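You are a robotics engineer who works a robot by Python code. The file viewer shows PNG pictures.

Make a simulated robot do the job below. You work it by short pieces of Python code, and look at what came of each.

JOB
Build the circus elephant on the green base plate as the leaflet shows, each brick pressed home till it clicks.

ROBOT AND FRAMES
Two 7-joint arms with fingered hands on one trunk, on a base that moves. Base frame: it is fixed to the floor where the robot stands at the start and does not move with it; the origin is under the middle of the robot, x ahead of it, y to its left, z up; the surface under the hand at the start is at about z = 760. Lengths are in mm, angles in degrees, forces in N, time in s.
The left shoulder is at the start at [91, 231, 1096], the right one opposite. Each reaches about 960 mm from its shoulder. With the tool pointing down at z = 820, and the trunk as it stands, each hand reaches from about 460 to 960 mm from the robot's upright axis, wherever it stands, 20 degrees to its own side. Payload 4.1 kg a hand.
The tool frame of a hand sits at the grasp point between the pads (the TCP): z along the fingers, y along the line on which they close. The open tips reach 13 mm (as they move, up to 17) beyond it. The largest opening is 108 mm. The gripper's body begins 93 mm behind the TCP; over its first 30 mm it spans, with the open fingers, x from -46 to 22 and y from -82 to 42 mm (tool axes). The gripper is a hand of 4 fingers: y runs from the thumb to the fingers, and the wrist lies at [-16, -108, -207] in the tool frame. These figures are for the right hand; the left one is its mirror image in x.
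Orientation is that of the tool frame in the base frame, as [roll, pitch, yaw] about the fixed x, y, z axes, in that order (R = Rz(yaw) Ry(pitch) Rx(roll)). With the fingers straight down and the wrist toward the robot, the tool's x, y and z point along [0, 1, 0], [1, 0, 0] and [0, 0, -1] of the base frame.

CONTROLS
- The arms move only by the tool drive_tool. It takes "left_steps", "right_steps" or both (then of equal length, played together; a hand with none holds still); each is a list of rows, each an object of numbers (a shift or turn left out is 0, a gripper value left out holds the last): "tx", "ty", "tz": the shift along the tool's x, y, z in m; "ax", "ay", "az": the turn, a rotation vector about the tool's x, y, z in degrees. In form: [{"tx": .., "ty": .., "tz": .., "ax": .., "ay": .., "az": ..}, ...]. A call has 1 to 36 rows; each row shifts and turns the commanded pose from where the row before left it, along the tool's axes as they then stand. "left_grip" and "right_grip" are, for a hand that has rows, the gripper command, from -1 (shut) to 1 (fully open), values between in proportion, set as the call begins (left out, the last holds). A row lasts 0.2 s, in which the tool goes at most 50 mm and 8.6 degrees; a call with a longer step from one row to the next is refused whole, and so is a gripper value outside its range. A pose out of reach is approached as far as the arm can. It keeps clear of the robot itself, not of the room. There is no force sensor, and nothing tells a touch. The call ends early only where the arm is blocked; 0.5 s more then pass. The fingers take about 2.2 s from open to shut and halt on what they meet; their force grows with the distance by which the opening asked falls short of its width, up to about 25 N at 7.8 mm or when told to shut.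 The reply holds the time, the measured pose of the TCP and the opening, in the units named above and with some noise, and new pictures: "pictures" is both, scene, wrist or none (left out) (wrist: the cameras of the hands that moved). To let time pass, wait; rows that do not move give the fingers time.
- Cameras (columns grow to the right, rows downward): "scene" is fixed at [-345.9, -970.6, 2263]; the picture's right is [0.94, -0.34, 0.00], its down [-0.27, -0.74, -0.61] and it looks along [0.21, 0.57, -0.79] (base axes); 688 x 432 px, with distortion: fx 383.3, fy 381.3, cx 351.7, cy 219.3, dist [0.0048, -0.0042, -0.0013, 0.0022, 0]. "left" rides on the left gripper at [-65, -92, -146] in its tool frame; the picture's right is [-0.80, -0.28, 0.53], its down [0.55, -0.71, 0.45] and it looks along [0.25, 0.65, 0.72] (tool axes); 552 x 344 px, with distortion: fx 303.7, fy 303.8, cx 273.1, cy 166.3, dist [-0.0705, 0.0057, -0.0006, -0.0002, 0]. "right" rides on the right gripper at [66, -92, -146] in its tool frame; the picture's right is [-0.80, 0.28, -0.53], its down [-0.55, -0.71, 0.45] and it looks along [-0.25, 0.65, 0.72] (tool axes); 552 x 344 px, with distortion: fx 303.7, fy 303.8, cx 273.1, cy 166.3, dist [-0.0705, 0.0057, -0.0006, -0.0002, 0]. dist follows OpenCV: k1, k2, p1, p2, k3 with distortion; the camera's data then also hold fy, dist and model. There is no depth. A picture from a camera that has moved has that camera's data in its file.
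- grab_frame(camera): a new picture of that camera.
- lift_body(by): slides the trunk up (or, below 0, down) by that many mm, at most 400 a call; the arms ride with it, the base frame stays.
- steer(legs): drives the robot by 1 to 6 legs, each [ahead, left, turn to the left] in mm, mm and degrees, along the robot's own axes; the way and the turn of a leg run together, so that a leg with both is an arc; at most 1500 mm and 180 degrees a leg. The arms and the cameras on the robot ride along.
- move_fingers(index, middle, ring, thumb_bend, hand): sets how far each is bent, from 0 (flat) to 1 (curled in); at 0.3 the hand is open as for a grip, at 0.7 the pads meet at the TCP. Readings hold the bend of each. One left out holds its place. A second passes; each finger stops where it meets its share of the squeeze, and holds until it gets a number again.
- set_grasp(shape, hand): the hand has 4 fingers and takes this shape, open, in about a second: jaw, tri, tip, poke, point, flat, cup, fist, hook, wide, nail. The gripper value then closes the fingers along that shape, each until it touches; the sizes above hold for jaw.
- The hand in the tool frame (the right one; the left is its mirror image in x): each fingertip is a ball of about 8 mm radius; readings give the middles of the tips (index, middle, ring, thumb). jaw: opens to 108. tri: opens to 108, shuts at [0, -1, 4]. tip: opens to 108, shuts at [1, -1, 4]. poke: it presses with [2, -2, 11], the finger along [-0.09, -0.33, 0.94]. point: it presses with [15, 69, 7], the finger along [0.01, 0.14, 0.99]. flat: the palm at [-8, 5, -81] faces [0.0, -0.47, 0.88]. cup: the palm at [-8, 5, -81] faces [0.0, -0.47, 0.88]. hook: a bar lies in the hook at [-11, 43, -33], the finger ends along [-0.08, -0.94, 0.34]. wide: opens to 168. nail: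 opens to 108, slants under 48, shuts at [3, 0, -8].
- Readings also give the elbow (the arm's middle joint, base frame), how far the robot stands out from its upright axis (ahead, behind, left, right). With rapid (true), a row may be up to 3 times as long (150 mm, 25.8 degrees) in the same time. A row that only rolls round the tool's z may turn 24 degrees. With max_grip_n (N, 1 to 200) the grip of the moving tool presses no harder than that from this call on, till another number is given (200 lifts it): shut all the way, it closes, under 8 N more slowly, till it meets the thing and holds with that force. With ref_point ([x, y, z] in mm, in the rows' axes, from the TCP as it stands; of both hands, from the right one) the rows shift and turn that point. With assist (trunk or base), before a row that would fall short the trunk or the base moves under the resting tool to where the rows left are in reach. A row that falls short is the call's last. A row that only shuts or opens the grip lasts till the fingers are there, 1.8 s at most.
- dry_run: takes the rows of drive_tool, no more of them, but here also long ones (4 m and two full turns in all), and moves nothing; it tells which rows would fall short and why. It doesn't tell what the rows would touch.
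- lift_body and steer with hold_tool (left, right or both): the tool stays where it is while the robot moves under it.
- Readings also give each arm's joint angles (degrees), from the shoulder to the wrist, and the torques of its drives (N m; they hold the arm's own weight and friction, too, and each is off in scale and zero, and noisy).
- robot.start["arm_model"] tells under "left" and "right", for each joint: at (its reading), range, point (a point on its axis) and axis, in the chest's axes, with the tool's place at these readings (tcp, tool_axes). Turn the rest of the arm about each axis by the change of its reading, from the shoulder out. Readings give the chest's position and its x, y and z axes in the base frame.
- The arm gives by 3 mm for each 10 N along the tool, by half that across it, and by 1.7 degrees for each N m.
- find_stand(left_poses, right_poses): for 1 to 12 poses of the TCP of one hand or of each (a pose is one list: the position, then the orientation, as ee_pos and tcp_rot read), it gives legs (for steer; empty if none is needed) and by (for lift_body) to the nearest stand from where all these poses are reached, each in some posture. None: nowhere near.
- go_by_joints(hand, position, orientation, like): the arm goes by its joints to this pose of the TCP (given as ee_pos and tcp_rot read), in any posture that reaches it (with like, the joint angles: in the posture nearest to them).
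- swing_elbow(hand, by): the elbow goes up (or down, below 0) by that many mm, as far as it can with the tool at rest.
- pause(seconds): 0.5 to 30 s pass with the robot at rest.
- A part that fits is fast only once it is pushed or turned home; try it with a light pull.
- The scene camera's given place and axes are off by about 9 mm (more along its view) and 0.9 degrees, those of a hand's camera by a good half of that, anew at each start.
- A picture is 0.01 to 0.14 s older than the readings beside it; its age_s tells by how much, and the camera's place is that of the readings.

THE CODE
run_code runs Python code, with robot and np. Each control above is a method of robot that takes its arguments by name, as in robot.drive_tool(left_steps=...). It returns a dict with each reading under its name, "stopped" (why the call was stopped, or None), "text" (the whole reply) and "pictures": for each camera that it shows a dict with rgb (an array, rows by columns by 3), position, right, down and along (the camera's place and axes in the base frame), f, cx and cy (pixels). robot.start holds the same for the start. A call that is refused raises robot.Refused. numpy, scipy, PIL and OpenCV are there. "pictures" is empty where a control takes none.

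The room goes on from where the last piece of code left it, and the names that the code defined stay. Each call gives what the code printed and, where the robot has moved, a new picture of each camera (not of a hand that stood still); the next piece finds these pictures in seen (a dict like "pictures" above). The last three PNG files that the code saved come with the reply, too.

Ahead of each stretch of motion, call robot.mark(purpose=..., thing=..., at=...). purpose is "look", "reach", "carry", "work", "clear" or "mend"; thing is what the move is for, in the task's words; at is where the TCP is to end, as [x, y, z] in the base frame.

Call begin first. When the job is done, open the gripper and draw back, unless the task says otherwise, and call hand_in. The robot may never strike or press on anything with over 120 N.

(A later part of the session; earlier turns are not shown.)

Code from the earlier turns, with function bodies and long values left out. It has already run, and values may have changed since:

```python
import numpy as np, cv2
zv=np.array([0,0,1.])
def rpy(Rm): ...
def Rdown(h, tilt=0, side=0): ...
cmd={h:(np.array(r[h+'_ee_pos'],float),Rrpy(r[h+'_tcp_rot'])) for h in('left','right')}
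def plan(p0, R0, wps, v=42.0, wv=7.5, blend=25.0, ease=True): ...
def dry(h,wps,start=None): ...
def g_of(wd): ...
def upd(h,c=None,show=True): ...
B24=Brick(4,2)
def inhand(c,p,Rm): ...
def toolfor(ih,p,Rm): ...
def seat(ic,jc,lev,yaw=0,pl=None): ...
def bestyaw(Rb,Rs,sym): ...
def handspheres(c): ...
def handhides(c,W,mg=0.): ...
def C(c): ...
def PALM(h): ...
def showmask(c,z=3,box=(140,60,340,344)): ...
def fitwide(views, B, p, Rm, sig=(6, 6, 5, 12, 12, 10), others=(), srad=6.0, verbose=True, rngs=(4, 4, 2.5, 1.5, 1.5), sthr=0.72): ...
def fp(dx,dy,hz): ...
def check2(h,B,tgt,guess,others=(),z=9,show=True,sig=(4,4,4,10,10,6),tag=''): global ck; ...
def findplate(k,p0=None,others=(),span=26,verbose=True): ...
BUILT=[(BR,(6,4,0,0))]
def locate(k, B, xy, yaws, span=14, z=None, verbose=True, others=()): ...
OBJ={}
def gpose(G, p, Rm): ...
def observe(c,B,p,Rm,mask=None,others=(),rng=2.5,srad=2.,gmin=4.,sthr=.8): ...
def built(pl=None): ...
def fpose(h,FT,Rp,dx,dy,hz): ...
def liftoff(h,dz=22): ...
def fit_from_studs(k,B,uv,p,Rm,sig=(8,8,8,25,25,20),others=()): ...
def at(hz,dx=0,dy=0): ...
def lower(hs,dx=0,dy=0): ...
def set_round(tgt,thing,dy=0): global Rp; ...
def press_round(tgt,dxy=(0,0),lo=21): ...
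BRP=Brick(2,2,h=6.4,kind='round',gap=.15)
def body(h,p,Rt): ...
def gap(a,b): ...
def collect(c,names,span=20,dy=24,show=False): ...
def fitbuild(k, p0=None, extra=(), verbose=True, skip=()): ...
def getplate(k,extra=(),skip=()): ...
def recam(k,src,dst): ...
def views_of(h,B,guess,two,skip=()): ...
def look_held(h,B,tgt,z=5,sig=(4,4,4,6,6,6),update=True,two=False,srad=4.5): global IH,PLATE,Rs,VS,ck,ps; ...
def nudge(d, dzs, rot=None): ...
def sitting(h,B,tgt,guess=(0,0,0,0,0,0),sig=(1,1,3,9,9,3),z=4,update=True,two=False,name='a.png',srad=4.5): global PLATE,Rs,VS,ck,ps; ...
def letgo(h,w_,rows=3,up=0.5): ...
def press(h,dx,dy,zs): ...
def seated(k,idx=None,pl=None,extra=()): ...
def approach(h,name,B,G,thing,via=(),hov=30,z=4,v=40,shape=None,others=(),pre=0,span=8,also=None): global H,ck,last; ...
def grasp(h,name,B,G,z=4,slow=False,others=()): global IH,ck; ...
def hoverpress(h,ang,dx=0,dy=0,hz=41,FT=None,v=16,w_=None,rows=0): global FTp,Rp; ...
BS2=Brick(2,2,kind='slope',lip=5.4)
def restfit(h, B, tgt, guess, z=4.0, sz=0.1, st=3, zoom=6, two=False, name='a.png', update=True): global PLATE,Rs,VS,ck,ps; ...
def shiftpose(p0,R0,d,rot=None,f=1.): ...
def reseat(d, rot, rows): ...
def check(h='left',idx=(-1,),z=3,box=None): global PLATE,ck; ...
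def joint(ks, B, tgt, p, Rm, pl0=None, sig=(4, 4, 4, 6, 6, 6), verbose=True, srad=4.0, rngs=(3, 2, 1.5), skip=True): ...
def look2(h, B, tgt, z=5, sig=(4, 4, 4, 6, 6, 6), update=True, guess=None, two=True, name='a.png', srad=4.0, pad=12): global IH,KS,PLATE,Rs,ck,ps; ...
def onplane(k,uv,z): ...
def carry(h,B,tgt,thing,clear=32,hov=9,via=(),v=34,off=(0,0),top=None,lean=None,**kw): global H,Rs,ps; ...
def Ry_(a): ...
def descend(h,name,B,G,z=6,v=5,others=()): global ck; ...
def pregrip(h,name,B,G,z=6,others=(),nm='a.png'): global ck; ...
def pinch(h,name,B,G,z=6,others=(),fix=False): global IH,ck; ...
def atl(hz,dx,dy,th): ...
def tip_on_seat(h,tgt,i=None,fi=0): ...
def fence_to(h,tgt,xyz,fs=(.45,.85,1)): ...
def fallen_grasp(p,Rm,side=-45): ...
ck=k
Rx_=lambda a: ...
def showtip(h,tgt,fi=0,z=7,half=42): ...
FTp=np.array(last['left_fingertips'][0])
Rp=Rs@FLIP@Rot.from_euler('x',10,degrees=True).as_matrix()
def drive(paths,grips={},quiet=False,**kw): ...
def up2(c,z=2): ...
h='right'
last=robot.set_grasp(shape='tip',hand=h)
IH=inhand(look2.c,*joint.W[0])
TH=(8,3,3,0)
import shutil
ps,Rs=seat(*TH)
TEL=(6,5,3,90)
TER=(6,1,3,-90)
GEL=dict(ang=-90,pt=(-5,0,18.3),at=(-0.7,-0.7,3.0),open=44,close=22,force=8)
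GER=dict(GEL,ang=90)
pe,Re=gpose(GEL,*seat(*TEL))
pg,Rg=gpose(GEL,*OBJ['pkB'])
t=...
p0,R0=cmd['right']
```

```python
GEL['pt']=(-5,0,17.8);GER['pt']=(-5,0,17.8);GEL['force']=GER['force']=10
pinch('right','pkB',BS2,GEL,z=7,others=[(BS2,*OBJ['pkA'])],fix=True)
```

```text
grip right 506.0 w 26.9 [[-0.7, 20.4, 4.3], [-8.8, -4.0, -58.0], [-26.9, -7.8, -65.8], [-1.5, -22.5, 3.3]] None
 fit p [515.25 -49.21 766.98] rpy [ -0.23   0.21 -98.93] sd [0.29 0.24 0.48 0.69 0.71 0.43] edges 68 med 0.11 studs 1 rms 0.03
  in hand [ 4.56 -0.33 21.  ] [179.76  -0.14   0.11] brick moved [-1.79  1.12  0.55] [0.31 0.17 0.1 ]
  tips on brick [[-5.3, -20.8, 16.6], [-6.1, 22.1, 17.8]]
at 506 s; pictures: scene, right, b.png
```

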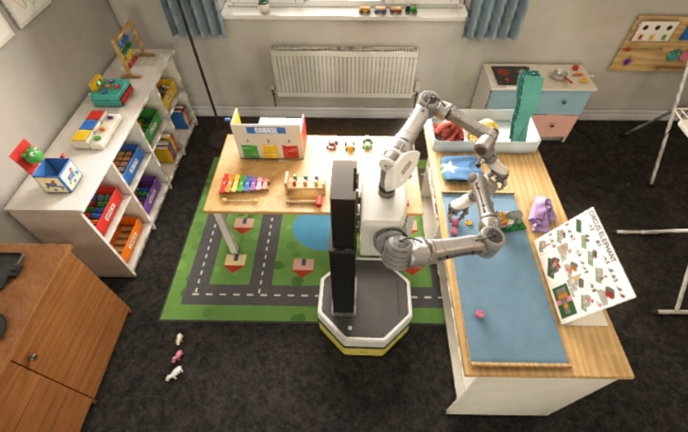

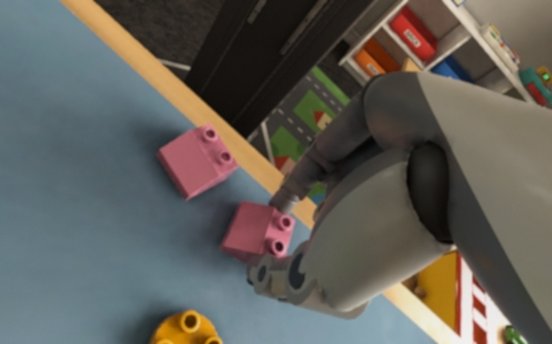

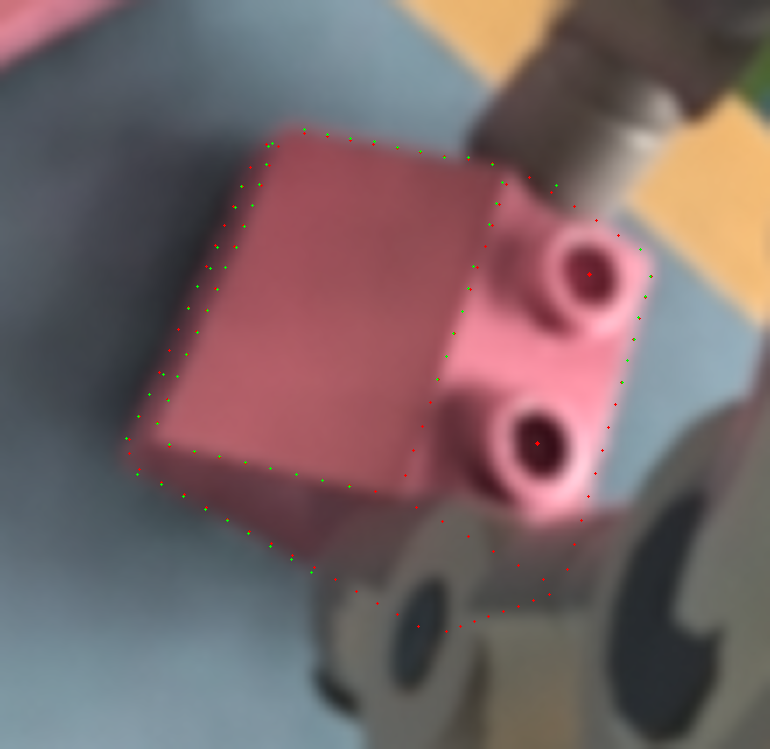

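```python
p0,R0=cmd['right']
d=carry('right',BS2,TEL,'pink 2x2 slope (left ear)',clear=30,hov=9.5,top=20,off=(2.5,3),via=[(np.array([535,-60,850.]),Rdown(158)),(np.array([600,-100,882.]),Rdown(110)),(np.array([690,-112,888.]),Rdown(40))],z=6,pad=18)
print(last['right_elbow'])
```

```text
right t=512.5 pos [ 750.4 -108.6  859.1] rot [-179.8, 0.1, 81.8] err [-0.99  0.88 -2.48] aerr [0.25, 0.07, -0.05] w 26.9 q [98.6, 15.2, -92.0, 87.4, 59.5, -67.5, 90.9] stopped None
 plate[right] [ 743.33 -136.78  768.18] [ 0.01  0.19 -7.34] studs 19 rms 0.17
 plate[left] [ 742.83 -136.9   766.28] [-0.25 -0.09 -7.83] studs 33 rms 0.14
  joint: sd [0.29 0.23 0.42 0.58 0.58 0.39] studs [1, 0] edges [69, 65] rms 0.54
  off seat [ 1.97 -2.28  7.49] turn [ 0.14 -0.67  0.42]
  in hand [ 5.51 -1.13 20.02] [-179.71    1.09   -1.14]
  tips on seat [[-3.7, -22.2, 23.5], [-4.7, 19.2, 24.2]] w 26.9 give [ 0.68 -2.03 -0.9 ]
[446.2, -373.3, 1131.4]
at 513 s; pictures: scene, right, a.png
```

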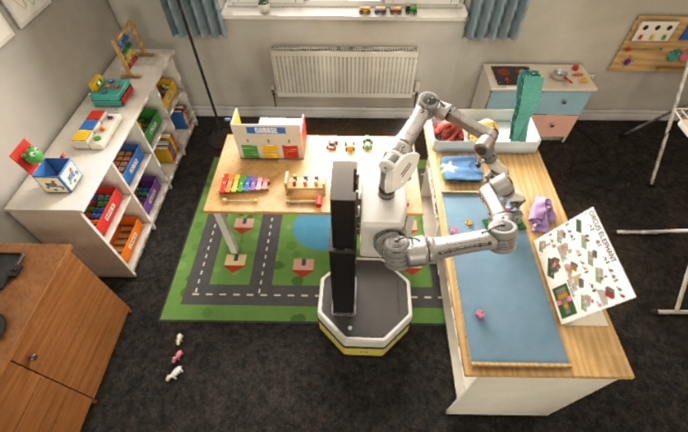

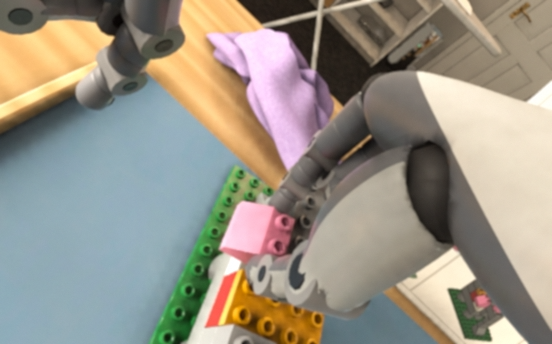

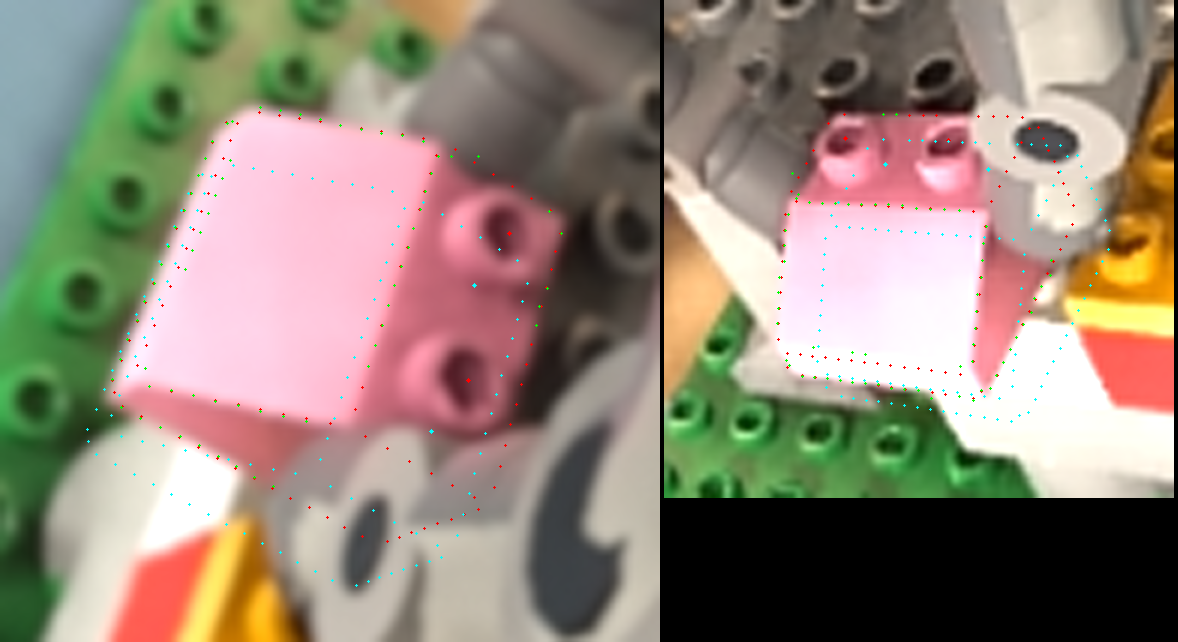

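```python
reseat(d[0],(0,-0.4,0.2),[(.5,-0.3),(1,-1.2),(1,-2.0)])
d=look2('right',BS2,TEL,z=7,pad=14)
```

```text
right t=513.6 pos [ 749.1 -111.5  858.5] rot [-179.7, 0.8, 81.7] err [ 0.23 -0.5  -1.13] aerr [-0.03, 0.22, 0.04] w 27.4 q [98.6, 15.4, -92.1, 87.8, 59.6, -67.9, 90.8] stopped None
 plate[right] [ 743.64 -136.97  768.06] [ 0.07  0.21 -7.43] studs 18 rms 0.17
 plate[left] [ 742.78 -136.87  766.28] [-0.22 -0.1  -7.84] studs 31 rms 0.12
  joint: sd [0.28 0.23 0.39 0.59 0.57 0.39] studs [1, 1] edges [63, 64] rms 0.33
  off seat [-0.71 -0.81  6.52] turn [ 0.31 -0.49  0.67]
  in hand [ 5.4  -0.8  20.33] [-179.73    1.29   -1.47]
  tips on seat [[-6.2, -20.4, 22.8], [-7.1, 21.0, 23.6]] w 27.4 give [ 0.8  -1.05  1.02]
at 514 s; pictures: scene, a.png
```

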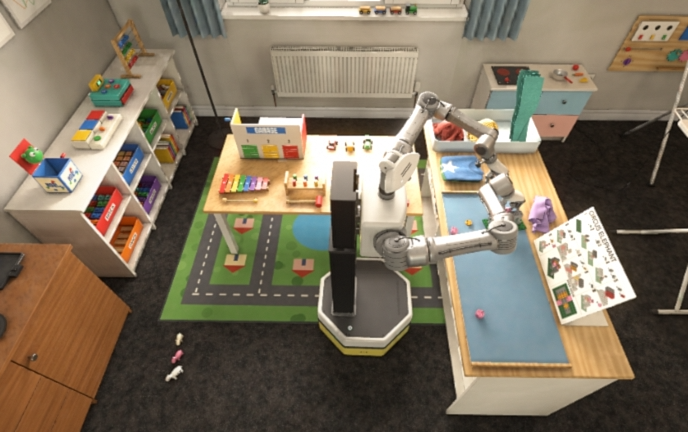

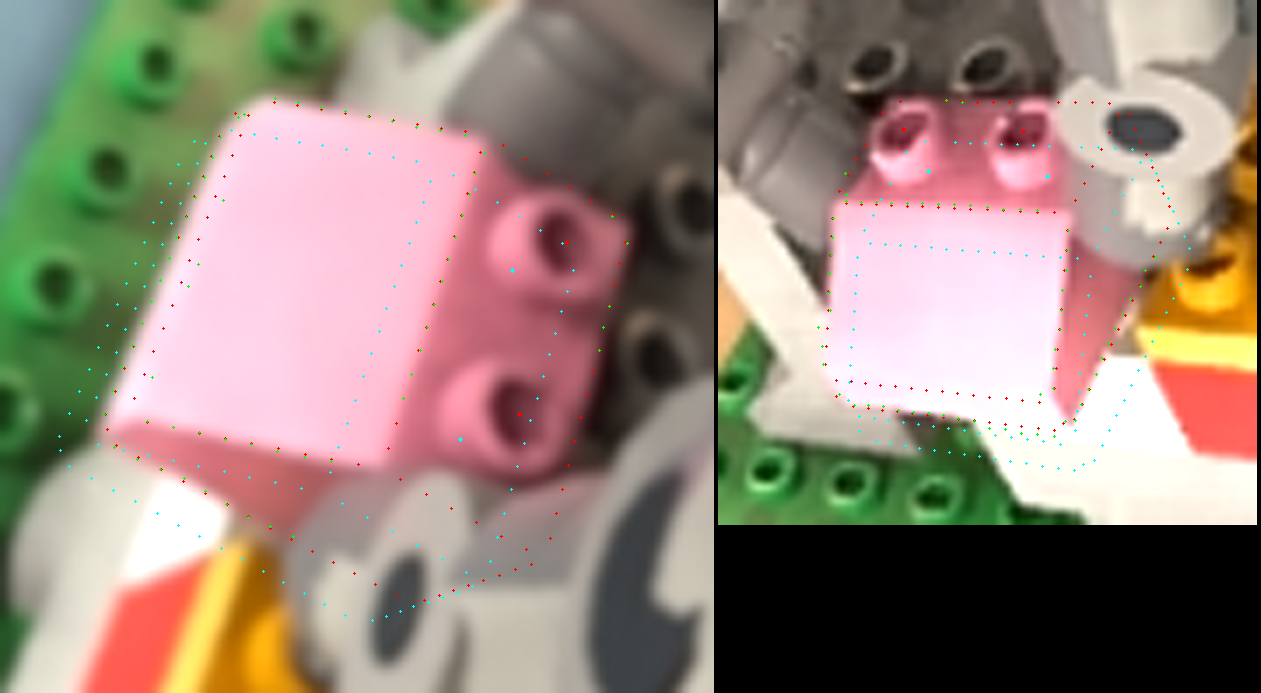

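```python
p0,R0=cmd['right'];pa=[]
for f,z in[(1,-0.5),(1,-1.6),(1,-2.8),(1,-3.7)]:
    p,Rm=shiftpose(p0,R0,(-0.45,-0.75),(0,-0.3,0.4),f);pa.append((p+zv*z,Rm))
drive({'right':pa},{'right':g_of(20)},max_grip_n=17)
d=look2('right',BS2,TEL,z=7,pad=14,update=False)
```

```text
right t=514.9 pos [ 748.3 -109.5  854.5] rot [179.9, 1.1, 81.4] err [ 0.13  0.85 -1.46] aerr [-0.09, -0.17, 0.15] w 24.5 q [98.4, 14.8, -93.1, 87.7, 58.7, -67.9, 92.2] stopped None
 plate[right] [ 744.06 -134.85  767.06] [ 0.14  0.12 -7.33] studs 17 rms 0.13
 plate[left] [ 742.72 -136.85  766.35] [-0.22 -0.08 -7.85] studs 32 rms 0.13
  joint: sd [0.31 0.26 0.47 0.64 0.61 0.42] studs [1, 0] edges [60, 58] rms 0.27
  off seat [-0.26 -0.39  3.19] turn [-0.82 -0.07  0.03]
  in hand [ 5.43 -0.54 20.35] [179.53   1.28  -1.31]
  tips on seat [[-5.8, -19.6, 19.7], [-6.3, 21.8, 20.2]] w 24.5 give [ 0.18  2.23 -0.32]
at 515 s; pictures: scene, right, a.png
```

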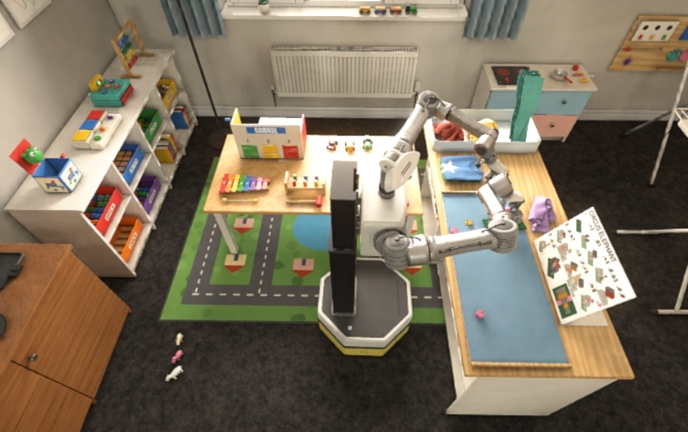

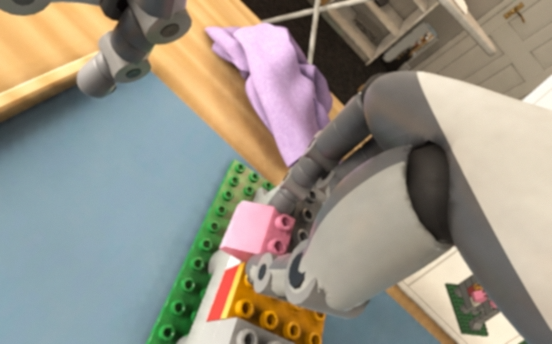

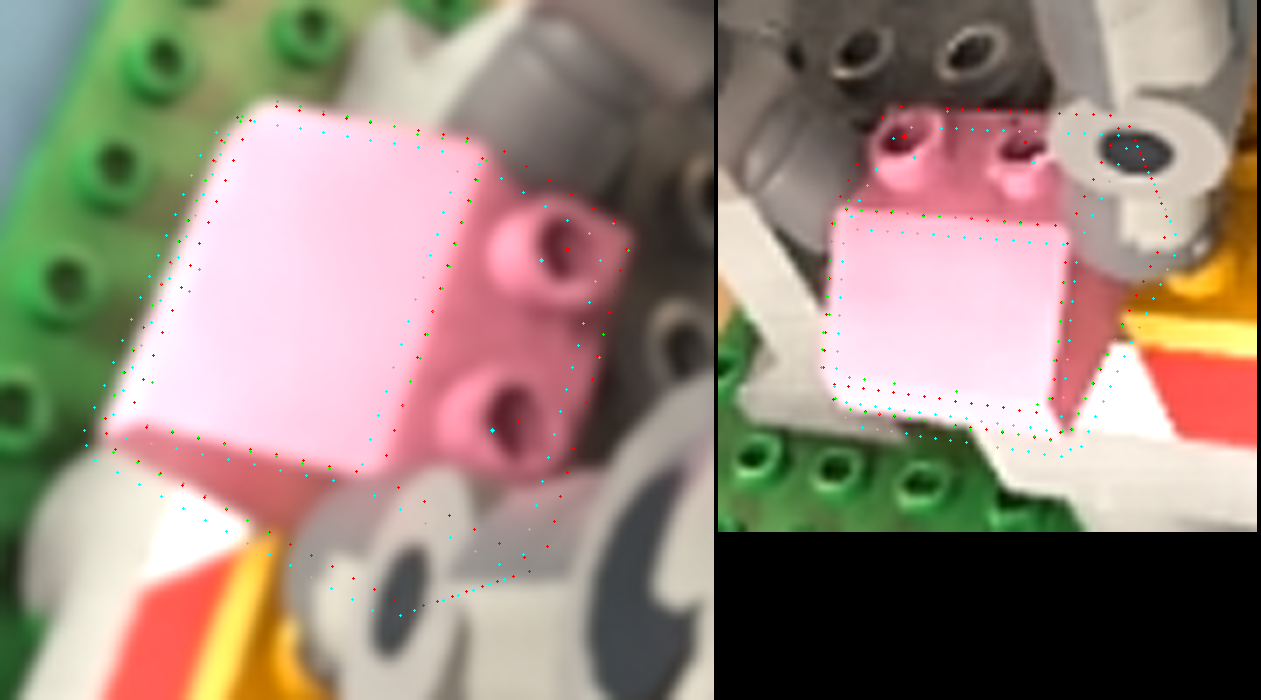

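```python
robot.mark(purpose='work',thing='pink 2x2 slope (left ear): press home',at=toolfor(IH,ps,Rs)[0].tolist())
pE0=cmd['right']
reseat((-0.1,-0.2),None,[(1,-1.5),(1,-3.5),(1,-5.5),(1,-7.5),(1,-9),(1,-9)])
d=look2('right',BS2,TEL,z=7,pad=14,update=False,guess=(0,0,1.5,0,0,0))
ih=inhand(look2.c,*joint.W[0]);print(ih[0],rpy(ih[1]),last['right_fingertips'])
```

```text
right t=516.6 pos [ 748.1 -111.2  853.9] rot [-179.8, 1.0, 81.3] err [ 0.12 -0.97  6.94] aerr [0.06, 0.11, 0.04] w 26.6 q [98.1, 14.6, -93.0, 87.2, 58.8, -67.8, 91.8] stopped None
 plate[right] [ 743.28 -136.66  766.74] [ 0.12  0.25 -7.29] studs 17 rms 0.19
 plate[left] [ 743.01 -137.15  765.84] [-0.13 -0.03 -7.88] studs 32 rms 0.12
  joint: sd [0.28 0.23 0.38 0.58 0.58 0.4 ] studs [1, 1] edges [62, 56] rms 0.23
  off seat [-0.23 -0.49  1.99] turn [-0.32  0.56  0.97]
  tips on seat [[-5.2, -19.7, 18.3], [-6.5, 20.8, 19.0]] w 26.6 give [-0.39  0.37  7.12]
[ 5.39 -0.25 20.37] [179.81   0.63  -2.29] [[0.5, 19.1, 4.2], [-8.9, -2.5, -63.3], [-26.9, -4.0, -71.5], [-1.7, -21.3, 3.4]]
at 517 s; pictures: scene, a.png
```

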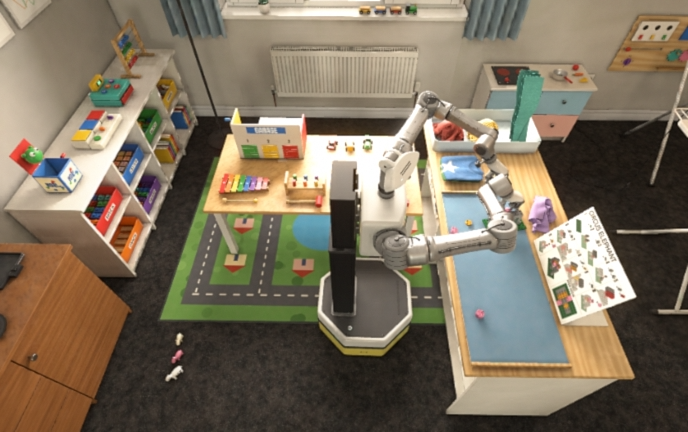

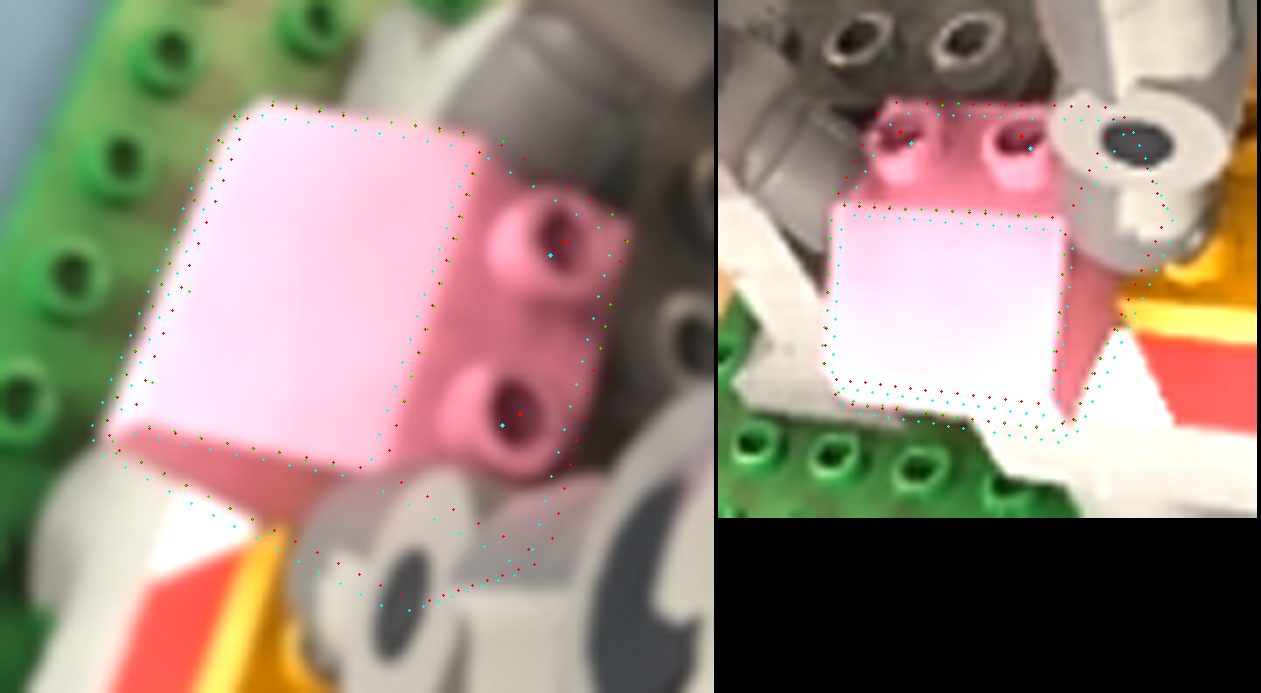

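```python
reseat((0,0),None,[(1,2.5),(1,5),(1,7)])
drive({'right':[(cmd['right'][0]+zv*z,cmd['right'][1]) for z in(0,0,0.8,2,3.2,4.2)]},{'right':g_of(20)},max_grip_n=2)
d=look2('right',BS2,TEL,z=7,pad=14,update=False,guess=(0,0,3,0,0,0))
ih=inhand(look2.c,*joint.W[0]);print(ih[0],rpy(ih[1]),last['right_fingertips'])
```

```text
right t=517.7 pos [ 748.2 -111.2  854.2] rot [180.0, 1.1, 81.2] err [ 0.22 -0.97  0.24] aerr [-0.07, -0.07, -0.05] w 26.5 q [98.2, 14.7, -92.9, 87.5, 58.6, -68.1, 92.0] stopped None
right t=519.4 pos [ 747.6 -110.   855.7] rot [179.9, 1.1, 81.3] err [-0.38  0.23 -2.46] aerr [-0.09, -0.17, 0.05] w 24.9 q [98.3, 14.8, -92.9, 87.8, 58.5, -68.2, 92.1] stopped None
 plate[right] [ 743.31 -137.18  767.  ] [-0.03  0.21 -7.19] studs 17 rms 0.12
 plate[left] [ 743.52 -137.59  766.81] [-0.15 -0.2  -7.74] studs 31 rms 0.12
  joint: sd [0.25 0.22 0.34 0.47 0.41 0.34] studs [2, 2] edges [65, 62] rms 0.17
  off seat [-0.41 -0.59  2.04] turn [-0.24  0.56  0.3 ]
  tips on seat [[-5.3, -21.2, 19.6], [-6.3, 24.3, 21.2]] w 24.9 give [-0.35  0.07 -2.36]
[ 5.2  -0.25 21.94] [-180.      0.73   -1.7 ] [[0.4, 20.6, 4.6], [-10.6, -3.3, -57.1], [-27.4, -6.8, -64.8], [-1.7, -24.9, 2.8]]
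at 519 s; pictures: scene, a.png
```

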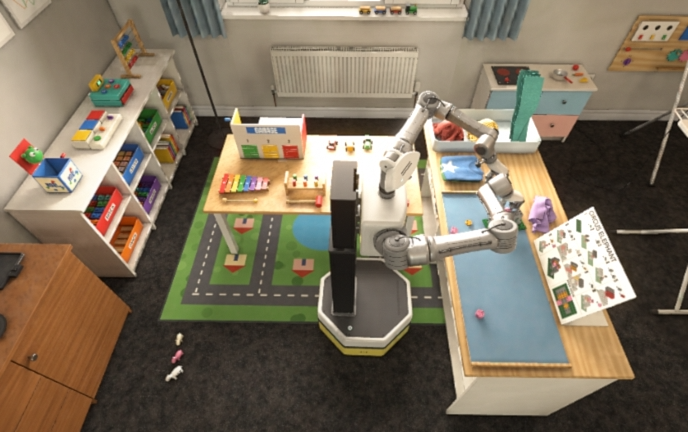

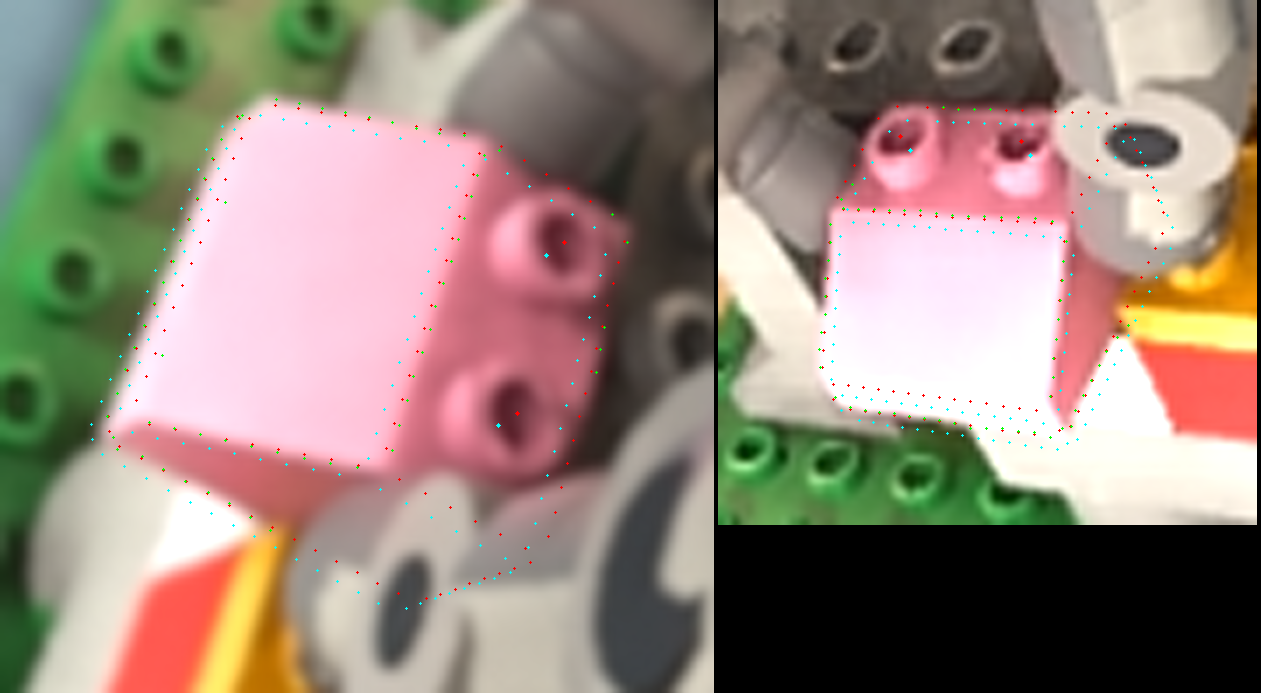

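```python
upd('right',look2.c,False);PLATE=joint.P[0];ps,Rs=seat(*TEL)
p0,R0=cmd['right']
drive({'right':[(p0,R0)]*3},{'right':g_of(39)},quiet=True,max_grip_n=10)
hoverpress('right',-90,dx=-7.7,dy=0,hz=38.5,FT=(0,-0.6,3.6),w_=0,rows=7,v=10)
d=look2('right',BS2,TEL,z=7,pad=14,guess=(0,0,2,0,0,0))
print(last['right_fingertips'])
```

```text
right t=523.8 pos [ 746.5 -112.2  874.4] rot [-179.7, -0.1, 82.8] err [-1.19  0.58 -1.76] aerr [-0.16, -0.04, 0.15] w 11.5 q [98.7, 16.7, -90.9, 88.9, 59.9, -67.5, 89.7] stopped None
 plate[right] [ 742.54 -136.17  767.16] [-0.04  0.2  -7.07] studs 21 rms 0.13
 plate[left] [ 743.44 -137.48  766.79] [-0.23 -0.18 -7.7 ] studs 29 rms 0.12
  joint: sd [0.22 0.19 0.37 0.62 0.5  0.37] studs [0, 0] edges [68, 73] rms 0.00
  off seat [ 0.01 -0.09  2.73] turn [-0.53 -1.01 -0.03]
  tips on seat [[-6.7, -10.2, 37.1], [-8.3, 15.3, 39.3]] w 11.5 give [-0.76  0.93  0.6 ]
[[1.1, 9.5, 5.3], [-9.0, -3.7, -51.4], [-27.2, -6.8, -60.2], [-0.5, -16.0, 3.1]]
at 524 s; pictures: scene, right, a.png
```

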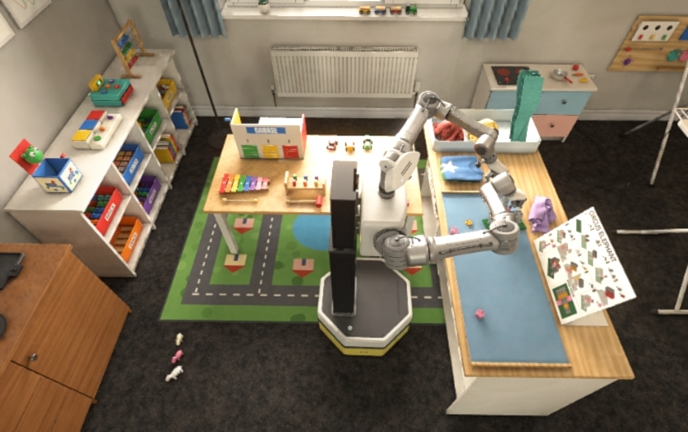

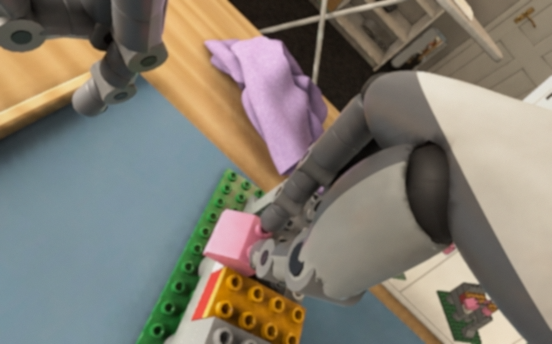

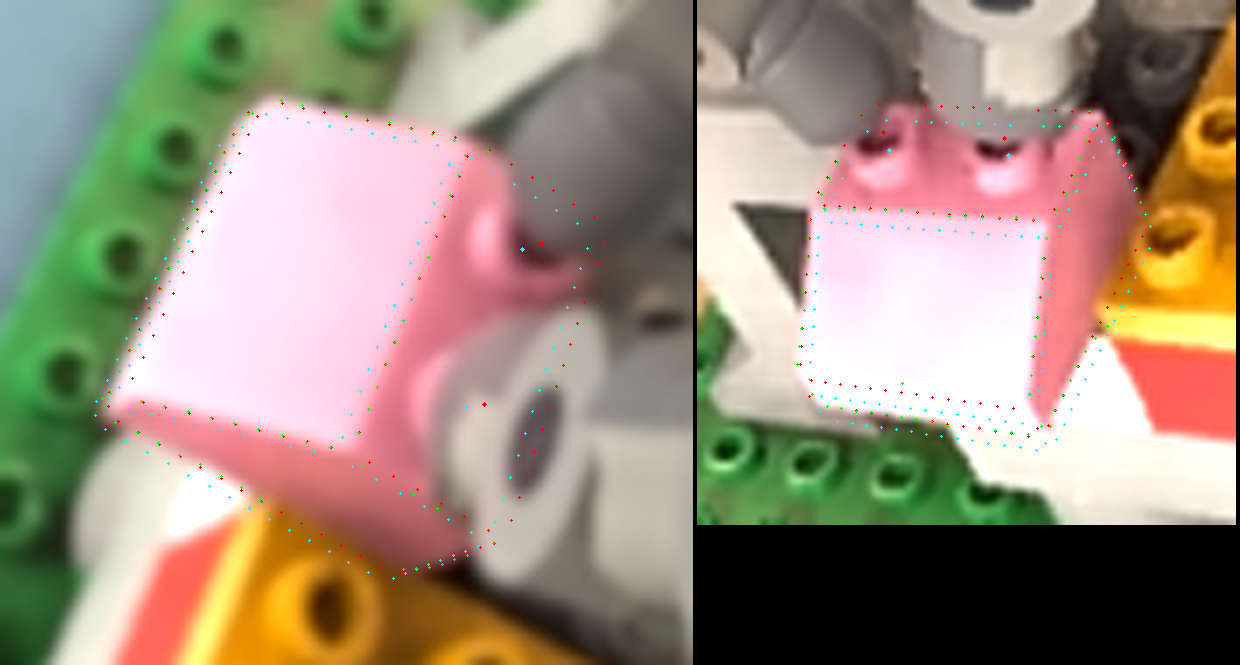

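```python
press('right',-8,0,[37,35.5,34,32,29.5,27,24,22,22])
d=look2('right',BS2,TEL,z=7,pad=14,guess=(0,0,0.3,0,0,0),update=False,sig=(1,1,3,4,4,2))
print(last['right_fingertips'])
```

```text
right t=526.4 pos [ 746.8 -113.   866.2] rot [-179.8, -0.4, 82.8] err [-0.74 -0.06  6.82] aerr [0.16, -0.07, 0.25] w 0.1 q [99.0, 16.6, -92.0, 88.8, 60.1, -66.4, 90.3] stopped None
 plate[right] [ 743.72 -136.71  768.08] [ 0.14  0.18 -7.12] studs 21 rms 0.12
 plate[left] [ 743.33 -136.74  767.1 ] [-0.16 -0.14 -7.82] studs 33 rms 0.13
  joint: sd [0.21 0.18 0.35 0.6  0.5  0.37] studs [0, 0] edges [71, 75] rms 0.00
  off seat [-0.01 -0.26 -0.11] turn [-0.98 -0.03  0.16]
  tips on seat [[-5.8, -3.6, 31.8], [-6.4, 6.4, 32.2]] w 0.1 give [ 0.69 -0.76 11.03]
[[2.2, 3.5, 3.9], [-8.9, -3.1, -63.0], [-26.9, -4.2, -71.2], [1.6, -6.5, 3.4]]
at 526 s; pictures: scene, right, a.png
```

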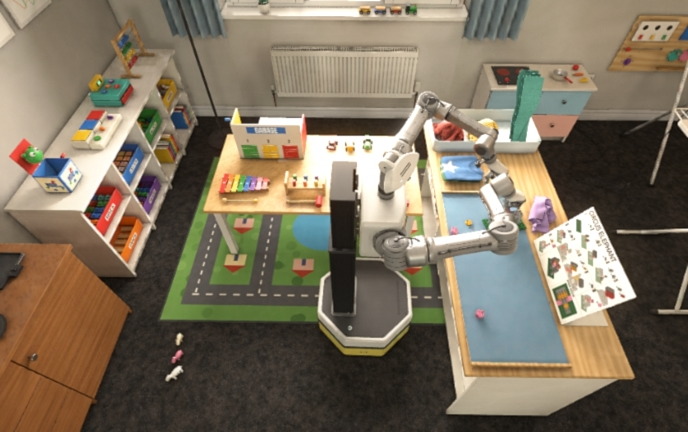

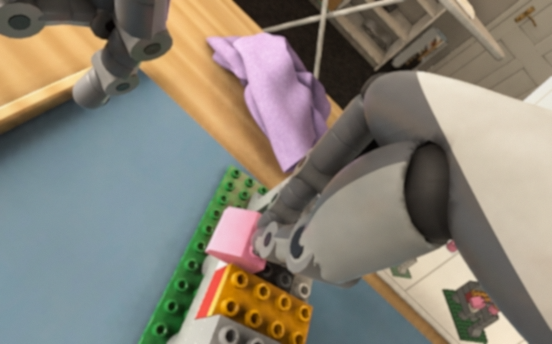

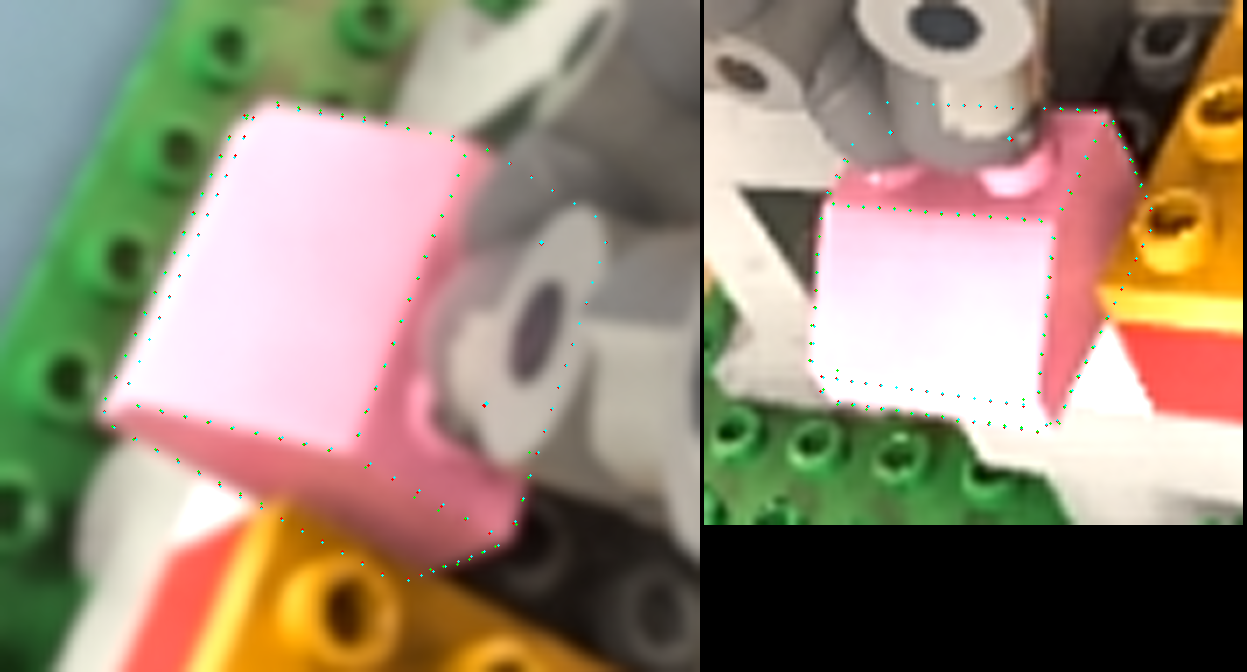

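```python
BUILT.append((BS2,TEL))
print(globals().get('OBSR'),globals().get('OBSL'))
OBSR2=(np.array([698,-292,886.]),Rdown(29))
robot.mark(purpose='clear',thing='pink 2x2 slope (left ear)',at=OBSR2[0].tolist())
pa=[fpose('right',FTp,Rp,-8,0,z) for z in(26,30,34,41,50)]
pa+=plan(*pa[-1],[(pa[-1][0]+[-8,-40,8],Rdown(2)),OBSR2],v=36,blend=15)
drive({'right':pa},{'right':None})
print(last['right_elbow'])
check('left',idx=(-1,-2));shutil.copy('a.png','b.png')
check('right',idx=(-1,-2,-3))
pg,Rg=gpose(GER,*OBJ['pkA']);pe,Re=gpose(GER,*seat(*TER));print(pg,rpy(Rg),pe,rpy(Re))
t=dry('left',[(np.array([600,-30,880.]),Rdown(5)),(pg+zv*45,Rg),(pg,Rg),(pg+zv*60,Rg),((pe+pg)/2*[1,1,0]+[0,0,885],Rdown(20)),(pe+zv*30,Re),(pe,Re)]);print(t)
```

```text
None (array([742.,  22., 884.]), array([[ 0.71,  0.71,  0.  ],
       [ 0.71, -0.71, -0.  ],
       [ 0.  ,  0.  , -1.  ]]))
right t=529.2 pos [ 699.  -293.   885.6] rot [179.9, -0.1, 118.7] err [ 1.  -1.  -0.4] aerr [0.14, -0.04, -0.3] w 0.1 q [93.9, 46.5, -91.3, 104.4, 74.9, -41.5, 38.0] stopped None
[347.0, -553.0, 1160.1]
 plate[left] [ 743.39 -137.27  767.85] [-0.19 -0.1  -7.75] studs 40 rms 0.13
   brick (8, 3, 3, 0) dz -0.02 +- 0.06 tilt [ 0.42 -0.16] studs 8 edges 96
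   brick (6, 5, 3, 90) dz -0.13 +- 0.10 tilt [0.06 0.64] studs 2 edges 78
  plate from start [17.19 -8.07  2.05] 19.0
 plate[right] [ 743.19 -135.67  766.65] [-0.08  0.37 -7.16] studs 39 rms 0.26
   brick (4, 3, 3, -90) dz -0.07 +- 0.10 tilt [0.28 0.2 ] studs 4 edges 55
   brick (8, 3, 3, 0) dz -0.08 +- 0.08 tilt [0.21 0.02] studs 8 edges 87
   brick (6, 5, 3, 90) dz 0.10 +- 0.17 tilt [-0.45  0.78] studs 2 edges 50
  plate from start [16.99 -6.47  0.85] 18.2
[483.14 -92.58 786.6 ] [179.96  -0.01 141.48] [ 741.18 -161.81  851.48] [-179.63    0.08   82.84]
10 every row is in reach
every row is in reach
left fingertips at the last pose, as now bent (base frame): [[771.0, -166.0, 846.0], [740.0, -152.0, 901.0], [739.0, -134.0, 910.0], [714.0, -157.0, 847.0]]
at 529 s; pictures: scene, right, b.png, a.png
```

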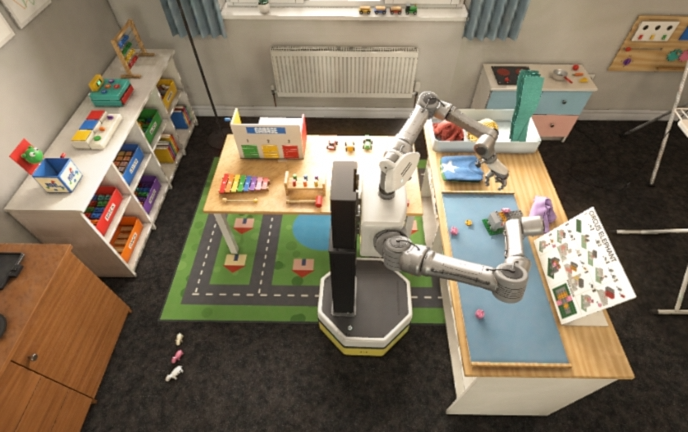

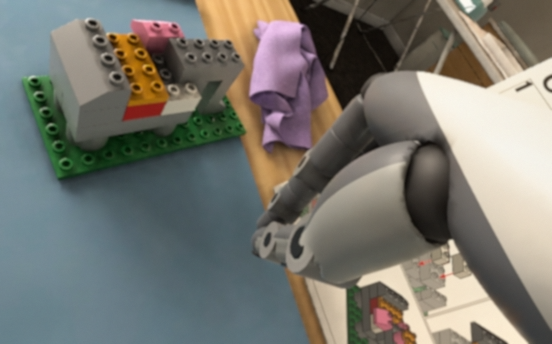

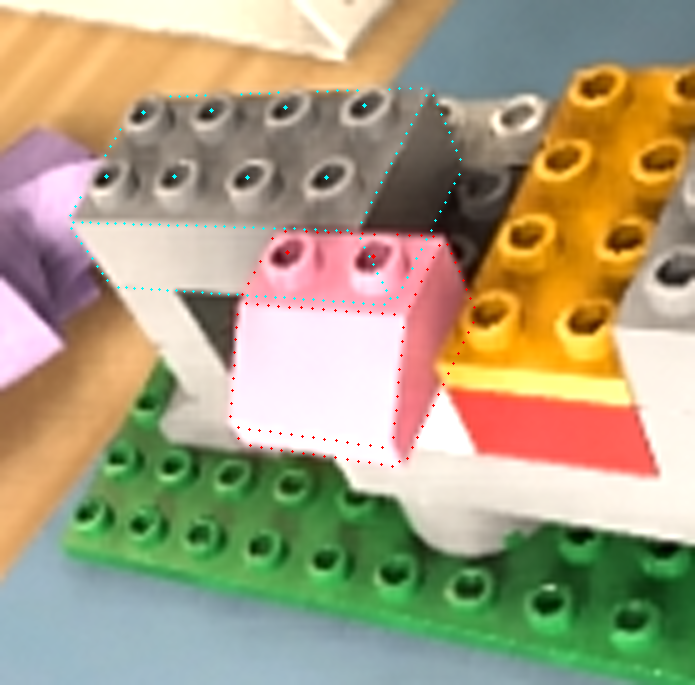

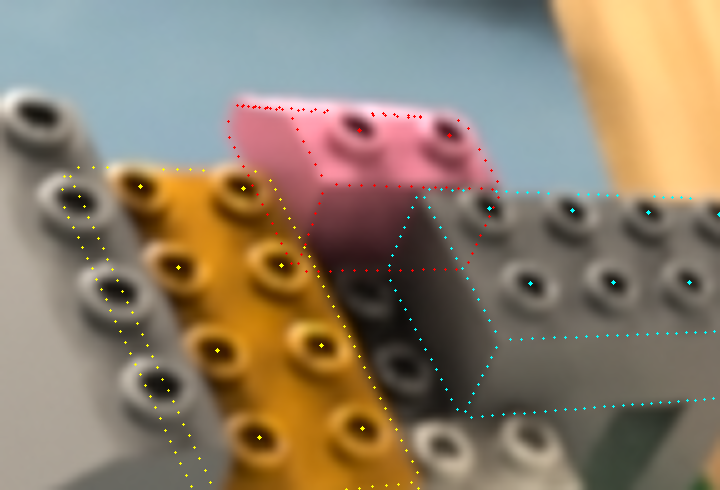

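```python
GER=dict(ang=90,pt=(-5,0,18.0),at=(0.8,0,3.2),open=44,close=22,force=10)
pg,Rg=gpose(GER,*OBJ['pkA'])
e=approach('left','pkA',BS2,GER,'pink 2x2 slope (right ear)',via=[(np.array([610,-20,878.]),Rdown(0)),(pg+zv*55+np.array([18,12,0]),Rdown(44))],hov=36,span=8,z=5)
print(last['left_elbow'],last['left_fingertips'])
```

```text
left t=532.5 pos [483.2 -96.5 822. ] rot [179.6, -0.1, 141.5] err [ 1.03 -2.39 -2.01] aerr [-0.16, -0.43, 0.41] w 44.7 q [99.7, 33.9, -97.3, 121.5, -90.8, 101.5, -2.5] stopped None
 coarse 0.6 489.669526155004 -96.66910139829022 -36.5182915427398
 fit p [489.87 -97.09 765.85] rpy [ -0.06   0.11 -37.89] sd [0.05 0.23 0.37 0.18 0.17 0.23] edges 94 med 0.17 studs 2 rms 0.05
  moved from guess [ 2.7  -0.42  0.06] 0.6
[603.7, 64.4, 1171.5] [[-0.3, 29.8, 3.9], [9.3, -3.9, -51.1], [26.8, -7.1, -60.5], [2.3, -29.6, 2.5]]
at 533 s; pictures: scene, left, a.png
```

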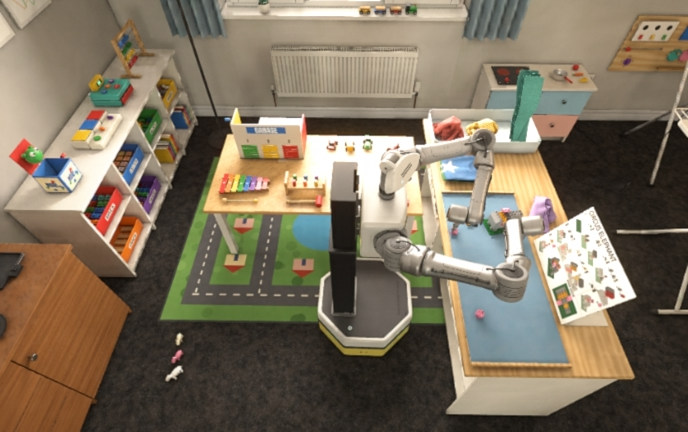

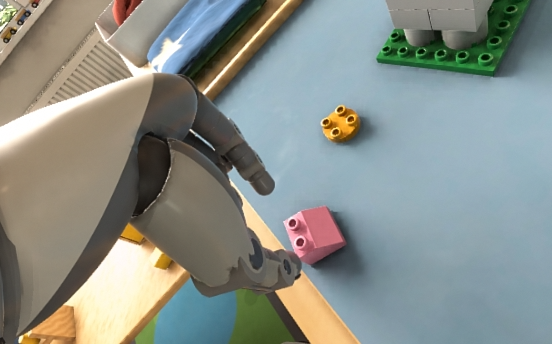

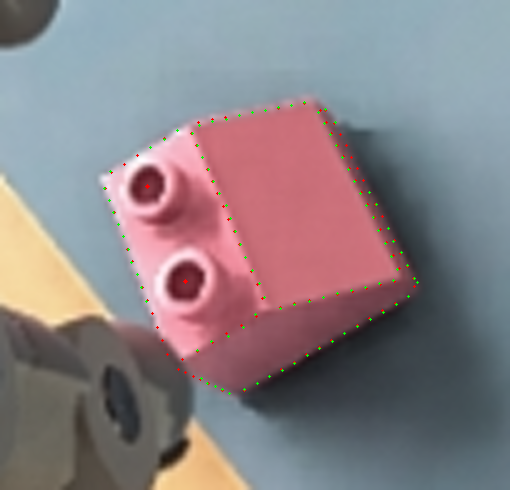

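```python
yr=locate(ck,BRP,OBJ['yr'][0],rpy(OBJ['yr'][1])[2]+np.arange(-8,8.1,2),span=8);OBJ['yr']=yr
e=descend('left','pkA',BS2,GER,z=7,v=9)
```

```text
coarse 0.6 583.56063797742 -72.86534874019462 -29.390622917607043
 fit p [583.55 -72.92 765.52] rpy [  0.03   0.01 -30.03] sd [0.27 0.34 0.48 0.19 0.19 0.29] edges 56 med 0.18 studs 4 rms 0.05
left t=534.2 pos [486.3 -95.6 785.3] rot [-179.5, 0.0, 141.9] err [ 0.69 -1.83 -3.42] aerr [-0.47, -0.24, 0.26] w 44.7 q [98.9, 31.8, -103.1, 119.6, -93.9, 95.7, -1.5] stopped None
 fit p [490.62 -97.61 766.  ] rpy [ -0.15   0.16 -37.96] sd [0.05 0.26 0.34 0.21 0.2  0.23] edges 79 med 0.20 studs 2 rms 0.03
  tips on brick [[-3.1, 29.8, 15.9], [-5.8, -29.6, 17.6]]
  tool off [ 0.77  0.01 -1.28] [ 0.29 -0.14  0.09]
at 534 s; pictures: scene, left, a.png
```

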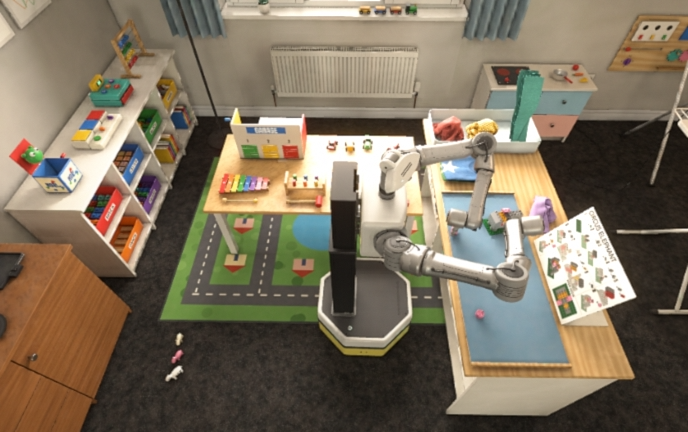

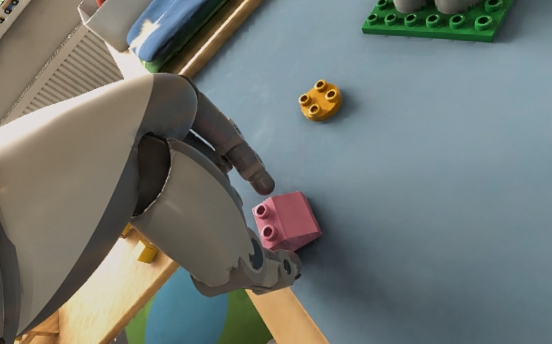

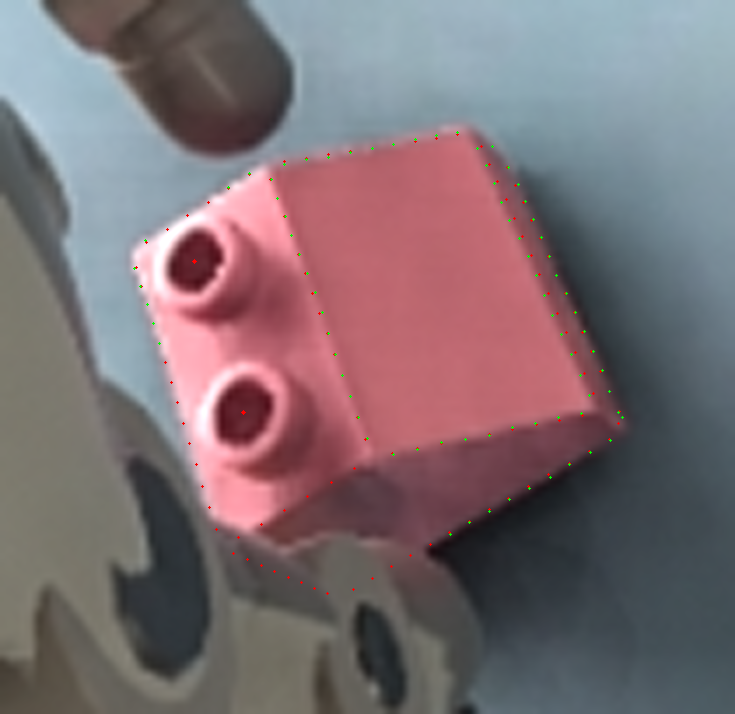

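```python
GER['pt']=(-5,0,17.9)
pinch('left','pkA',BS2,GER,z=7,fix=True)
```

```text
grip left 536.0 w 29.1 [[0.0, 20.3, 3.8], [9.7, -4.1, -52.7], [26.9, -7.3, -61.1], [0.4, -22.9, 2.1]] None
 fit p [490.39 -97.31 765.8 ] rpy [ -0.41   0.33 -38.76] sd [0.08 0.32 0.42 0.59 0.43 0.33] edges 67 med 0.20 studs 1 rms 0.03
  in hand [-4.15  0.74 21.19] [ 179.52   -0.07 -179.38] brick moved [-0.23  0.31 -0.19] [-0.1   0.29 -0.81]
  tips on brick [[-4.4, 19.4, 17.5], [-4.3, -23.8, 18.9]]
at 536 s; pictures: scene, left, b.png
```

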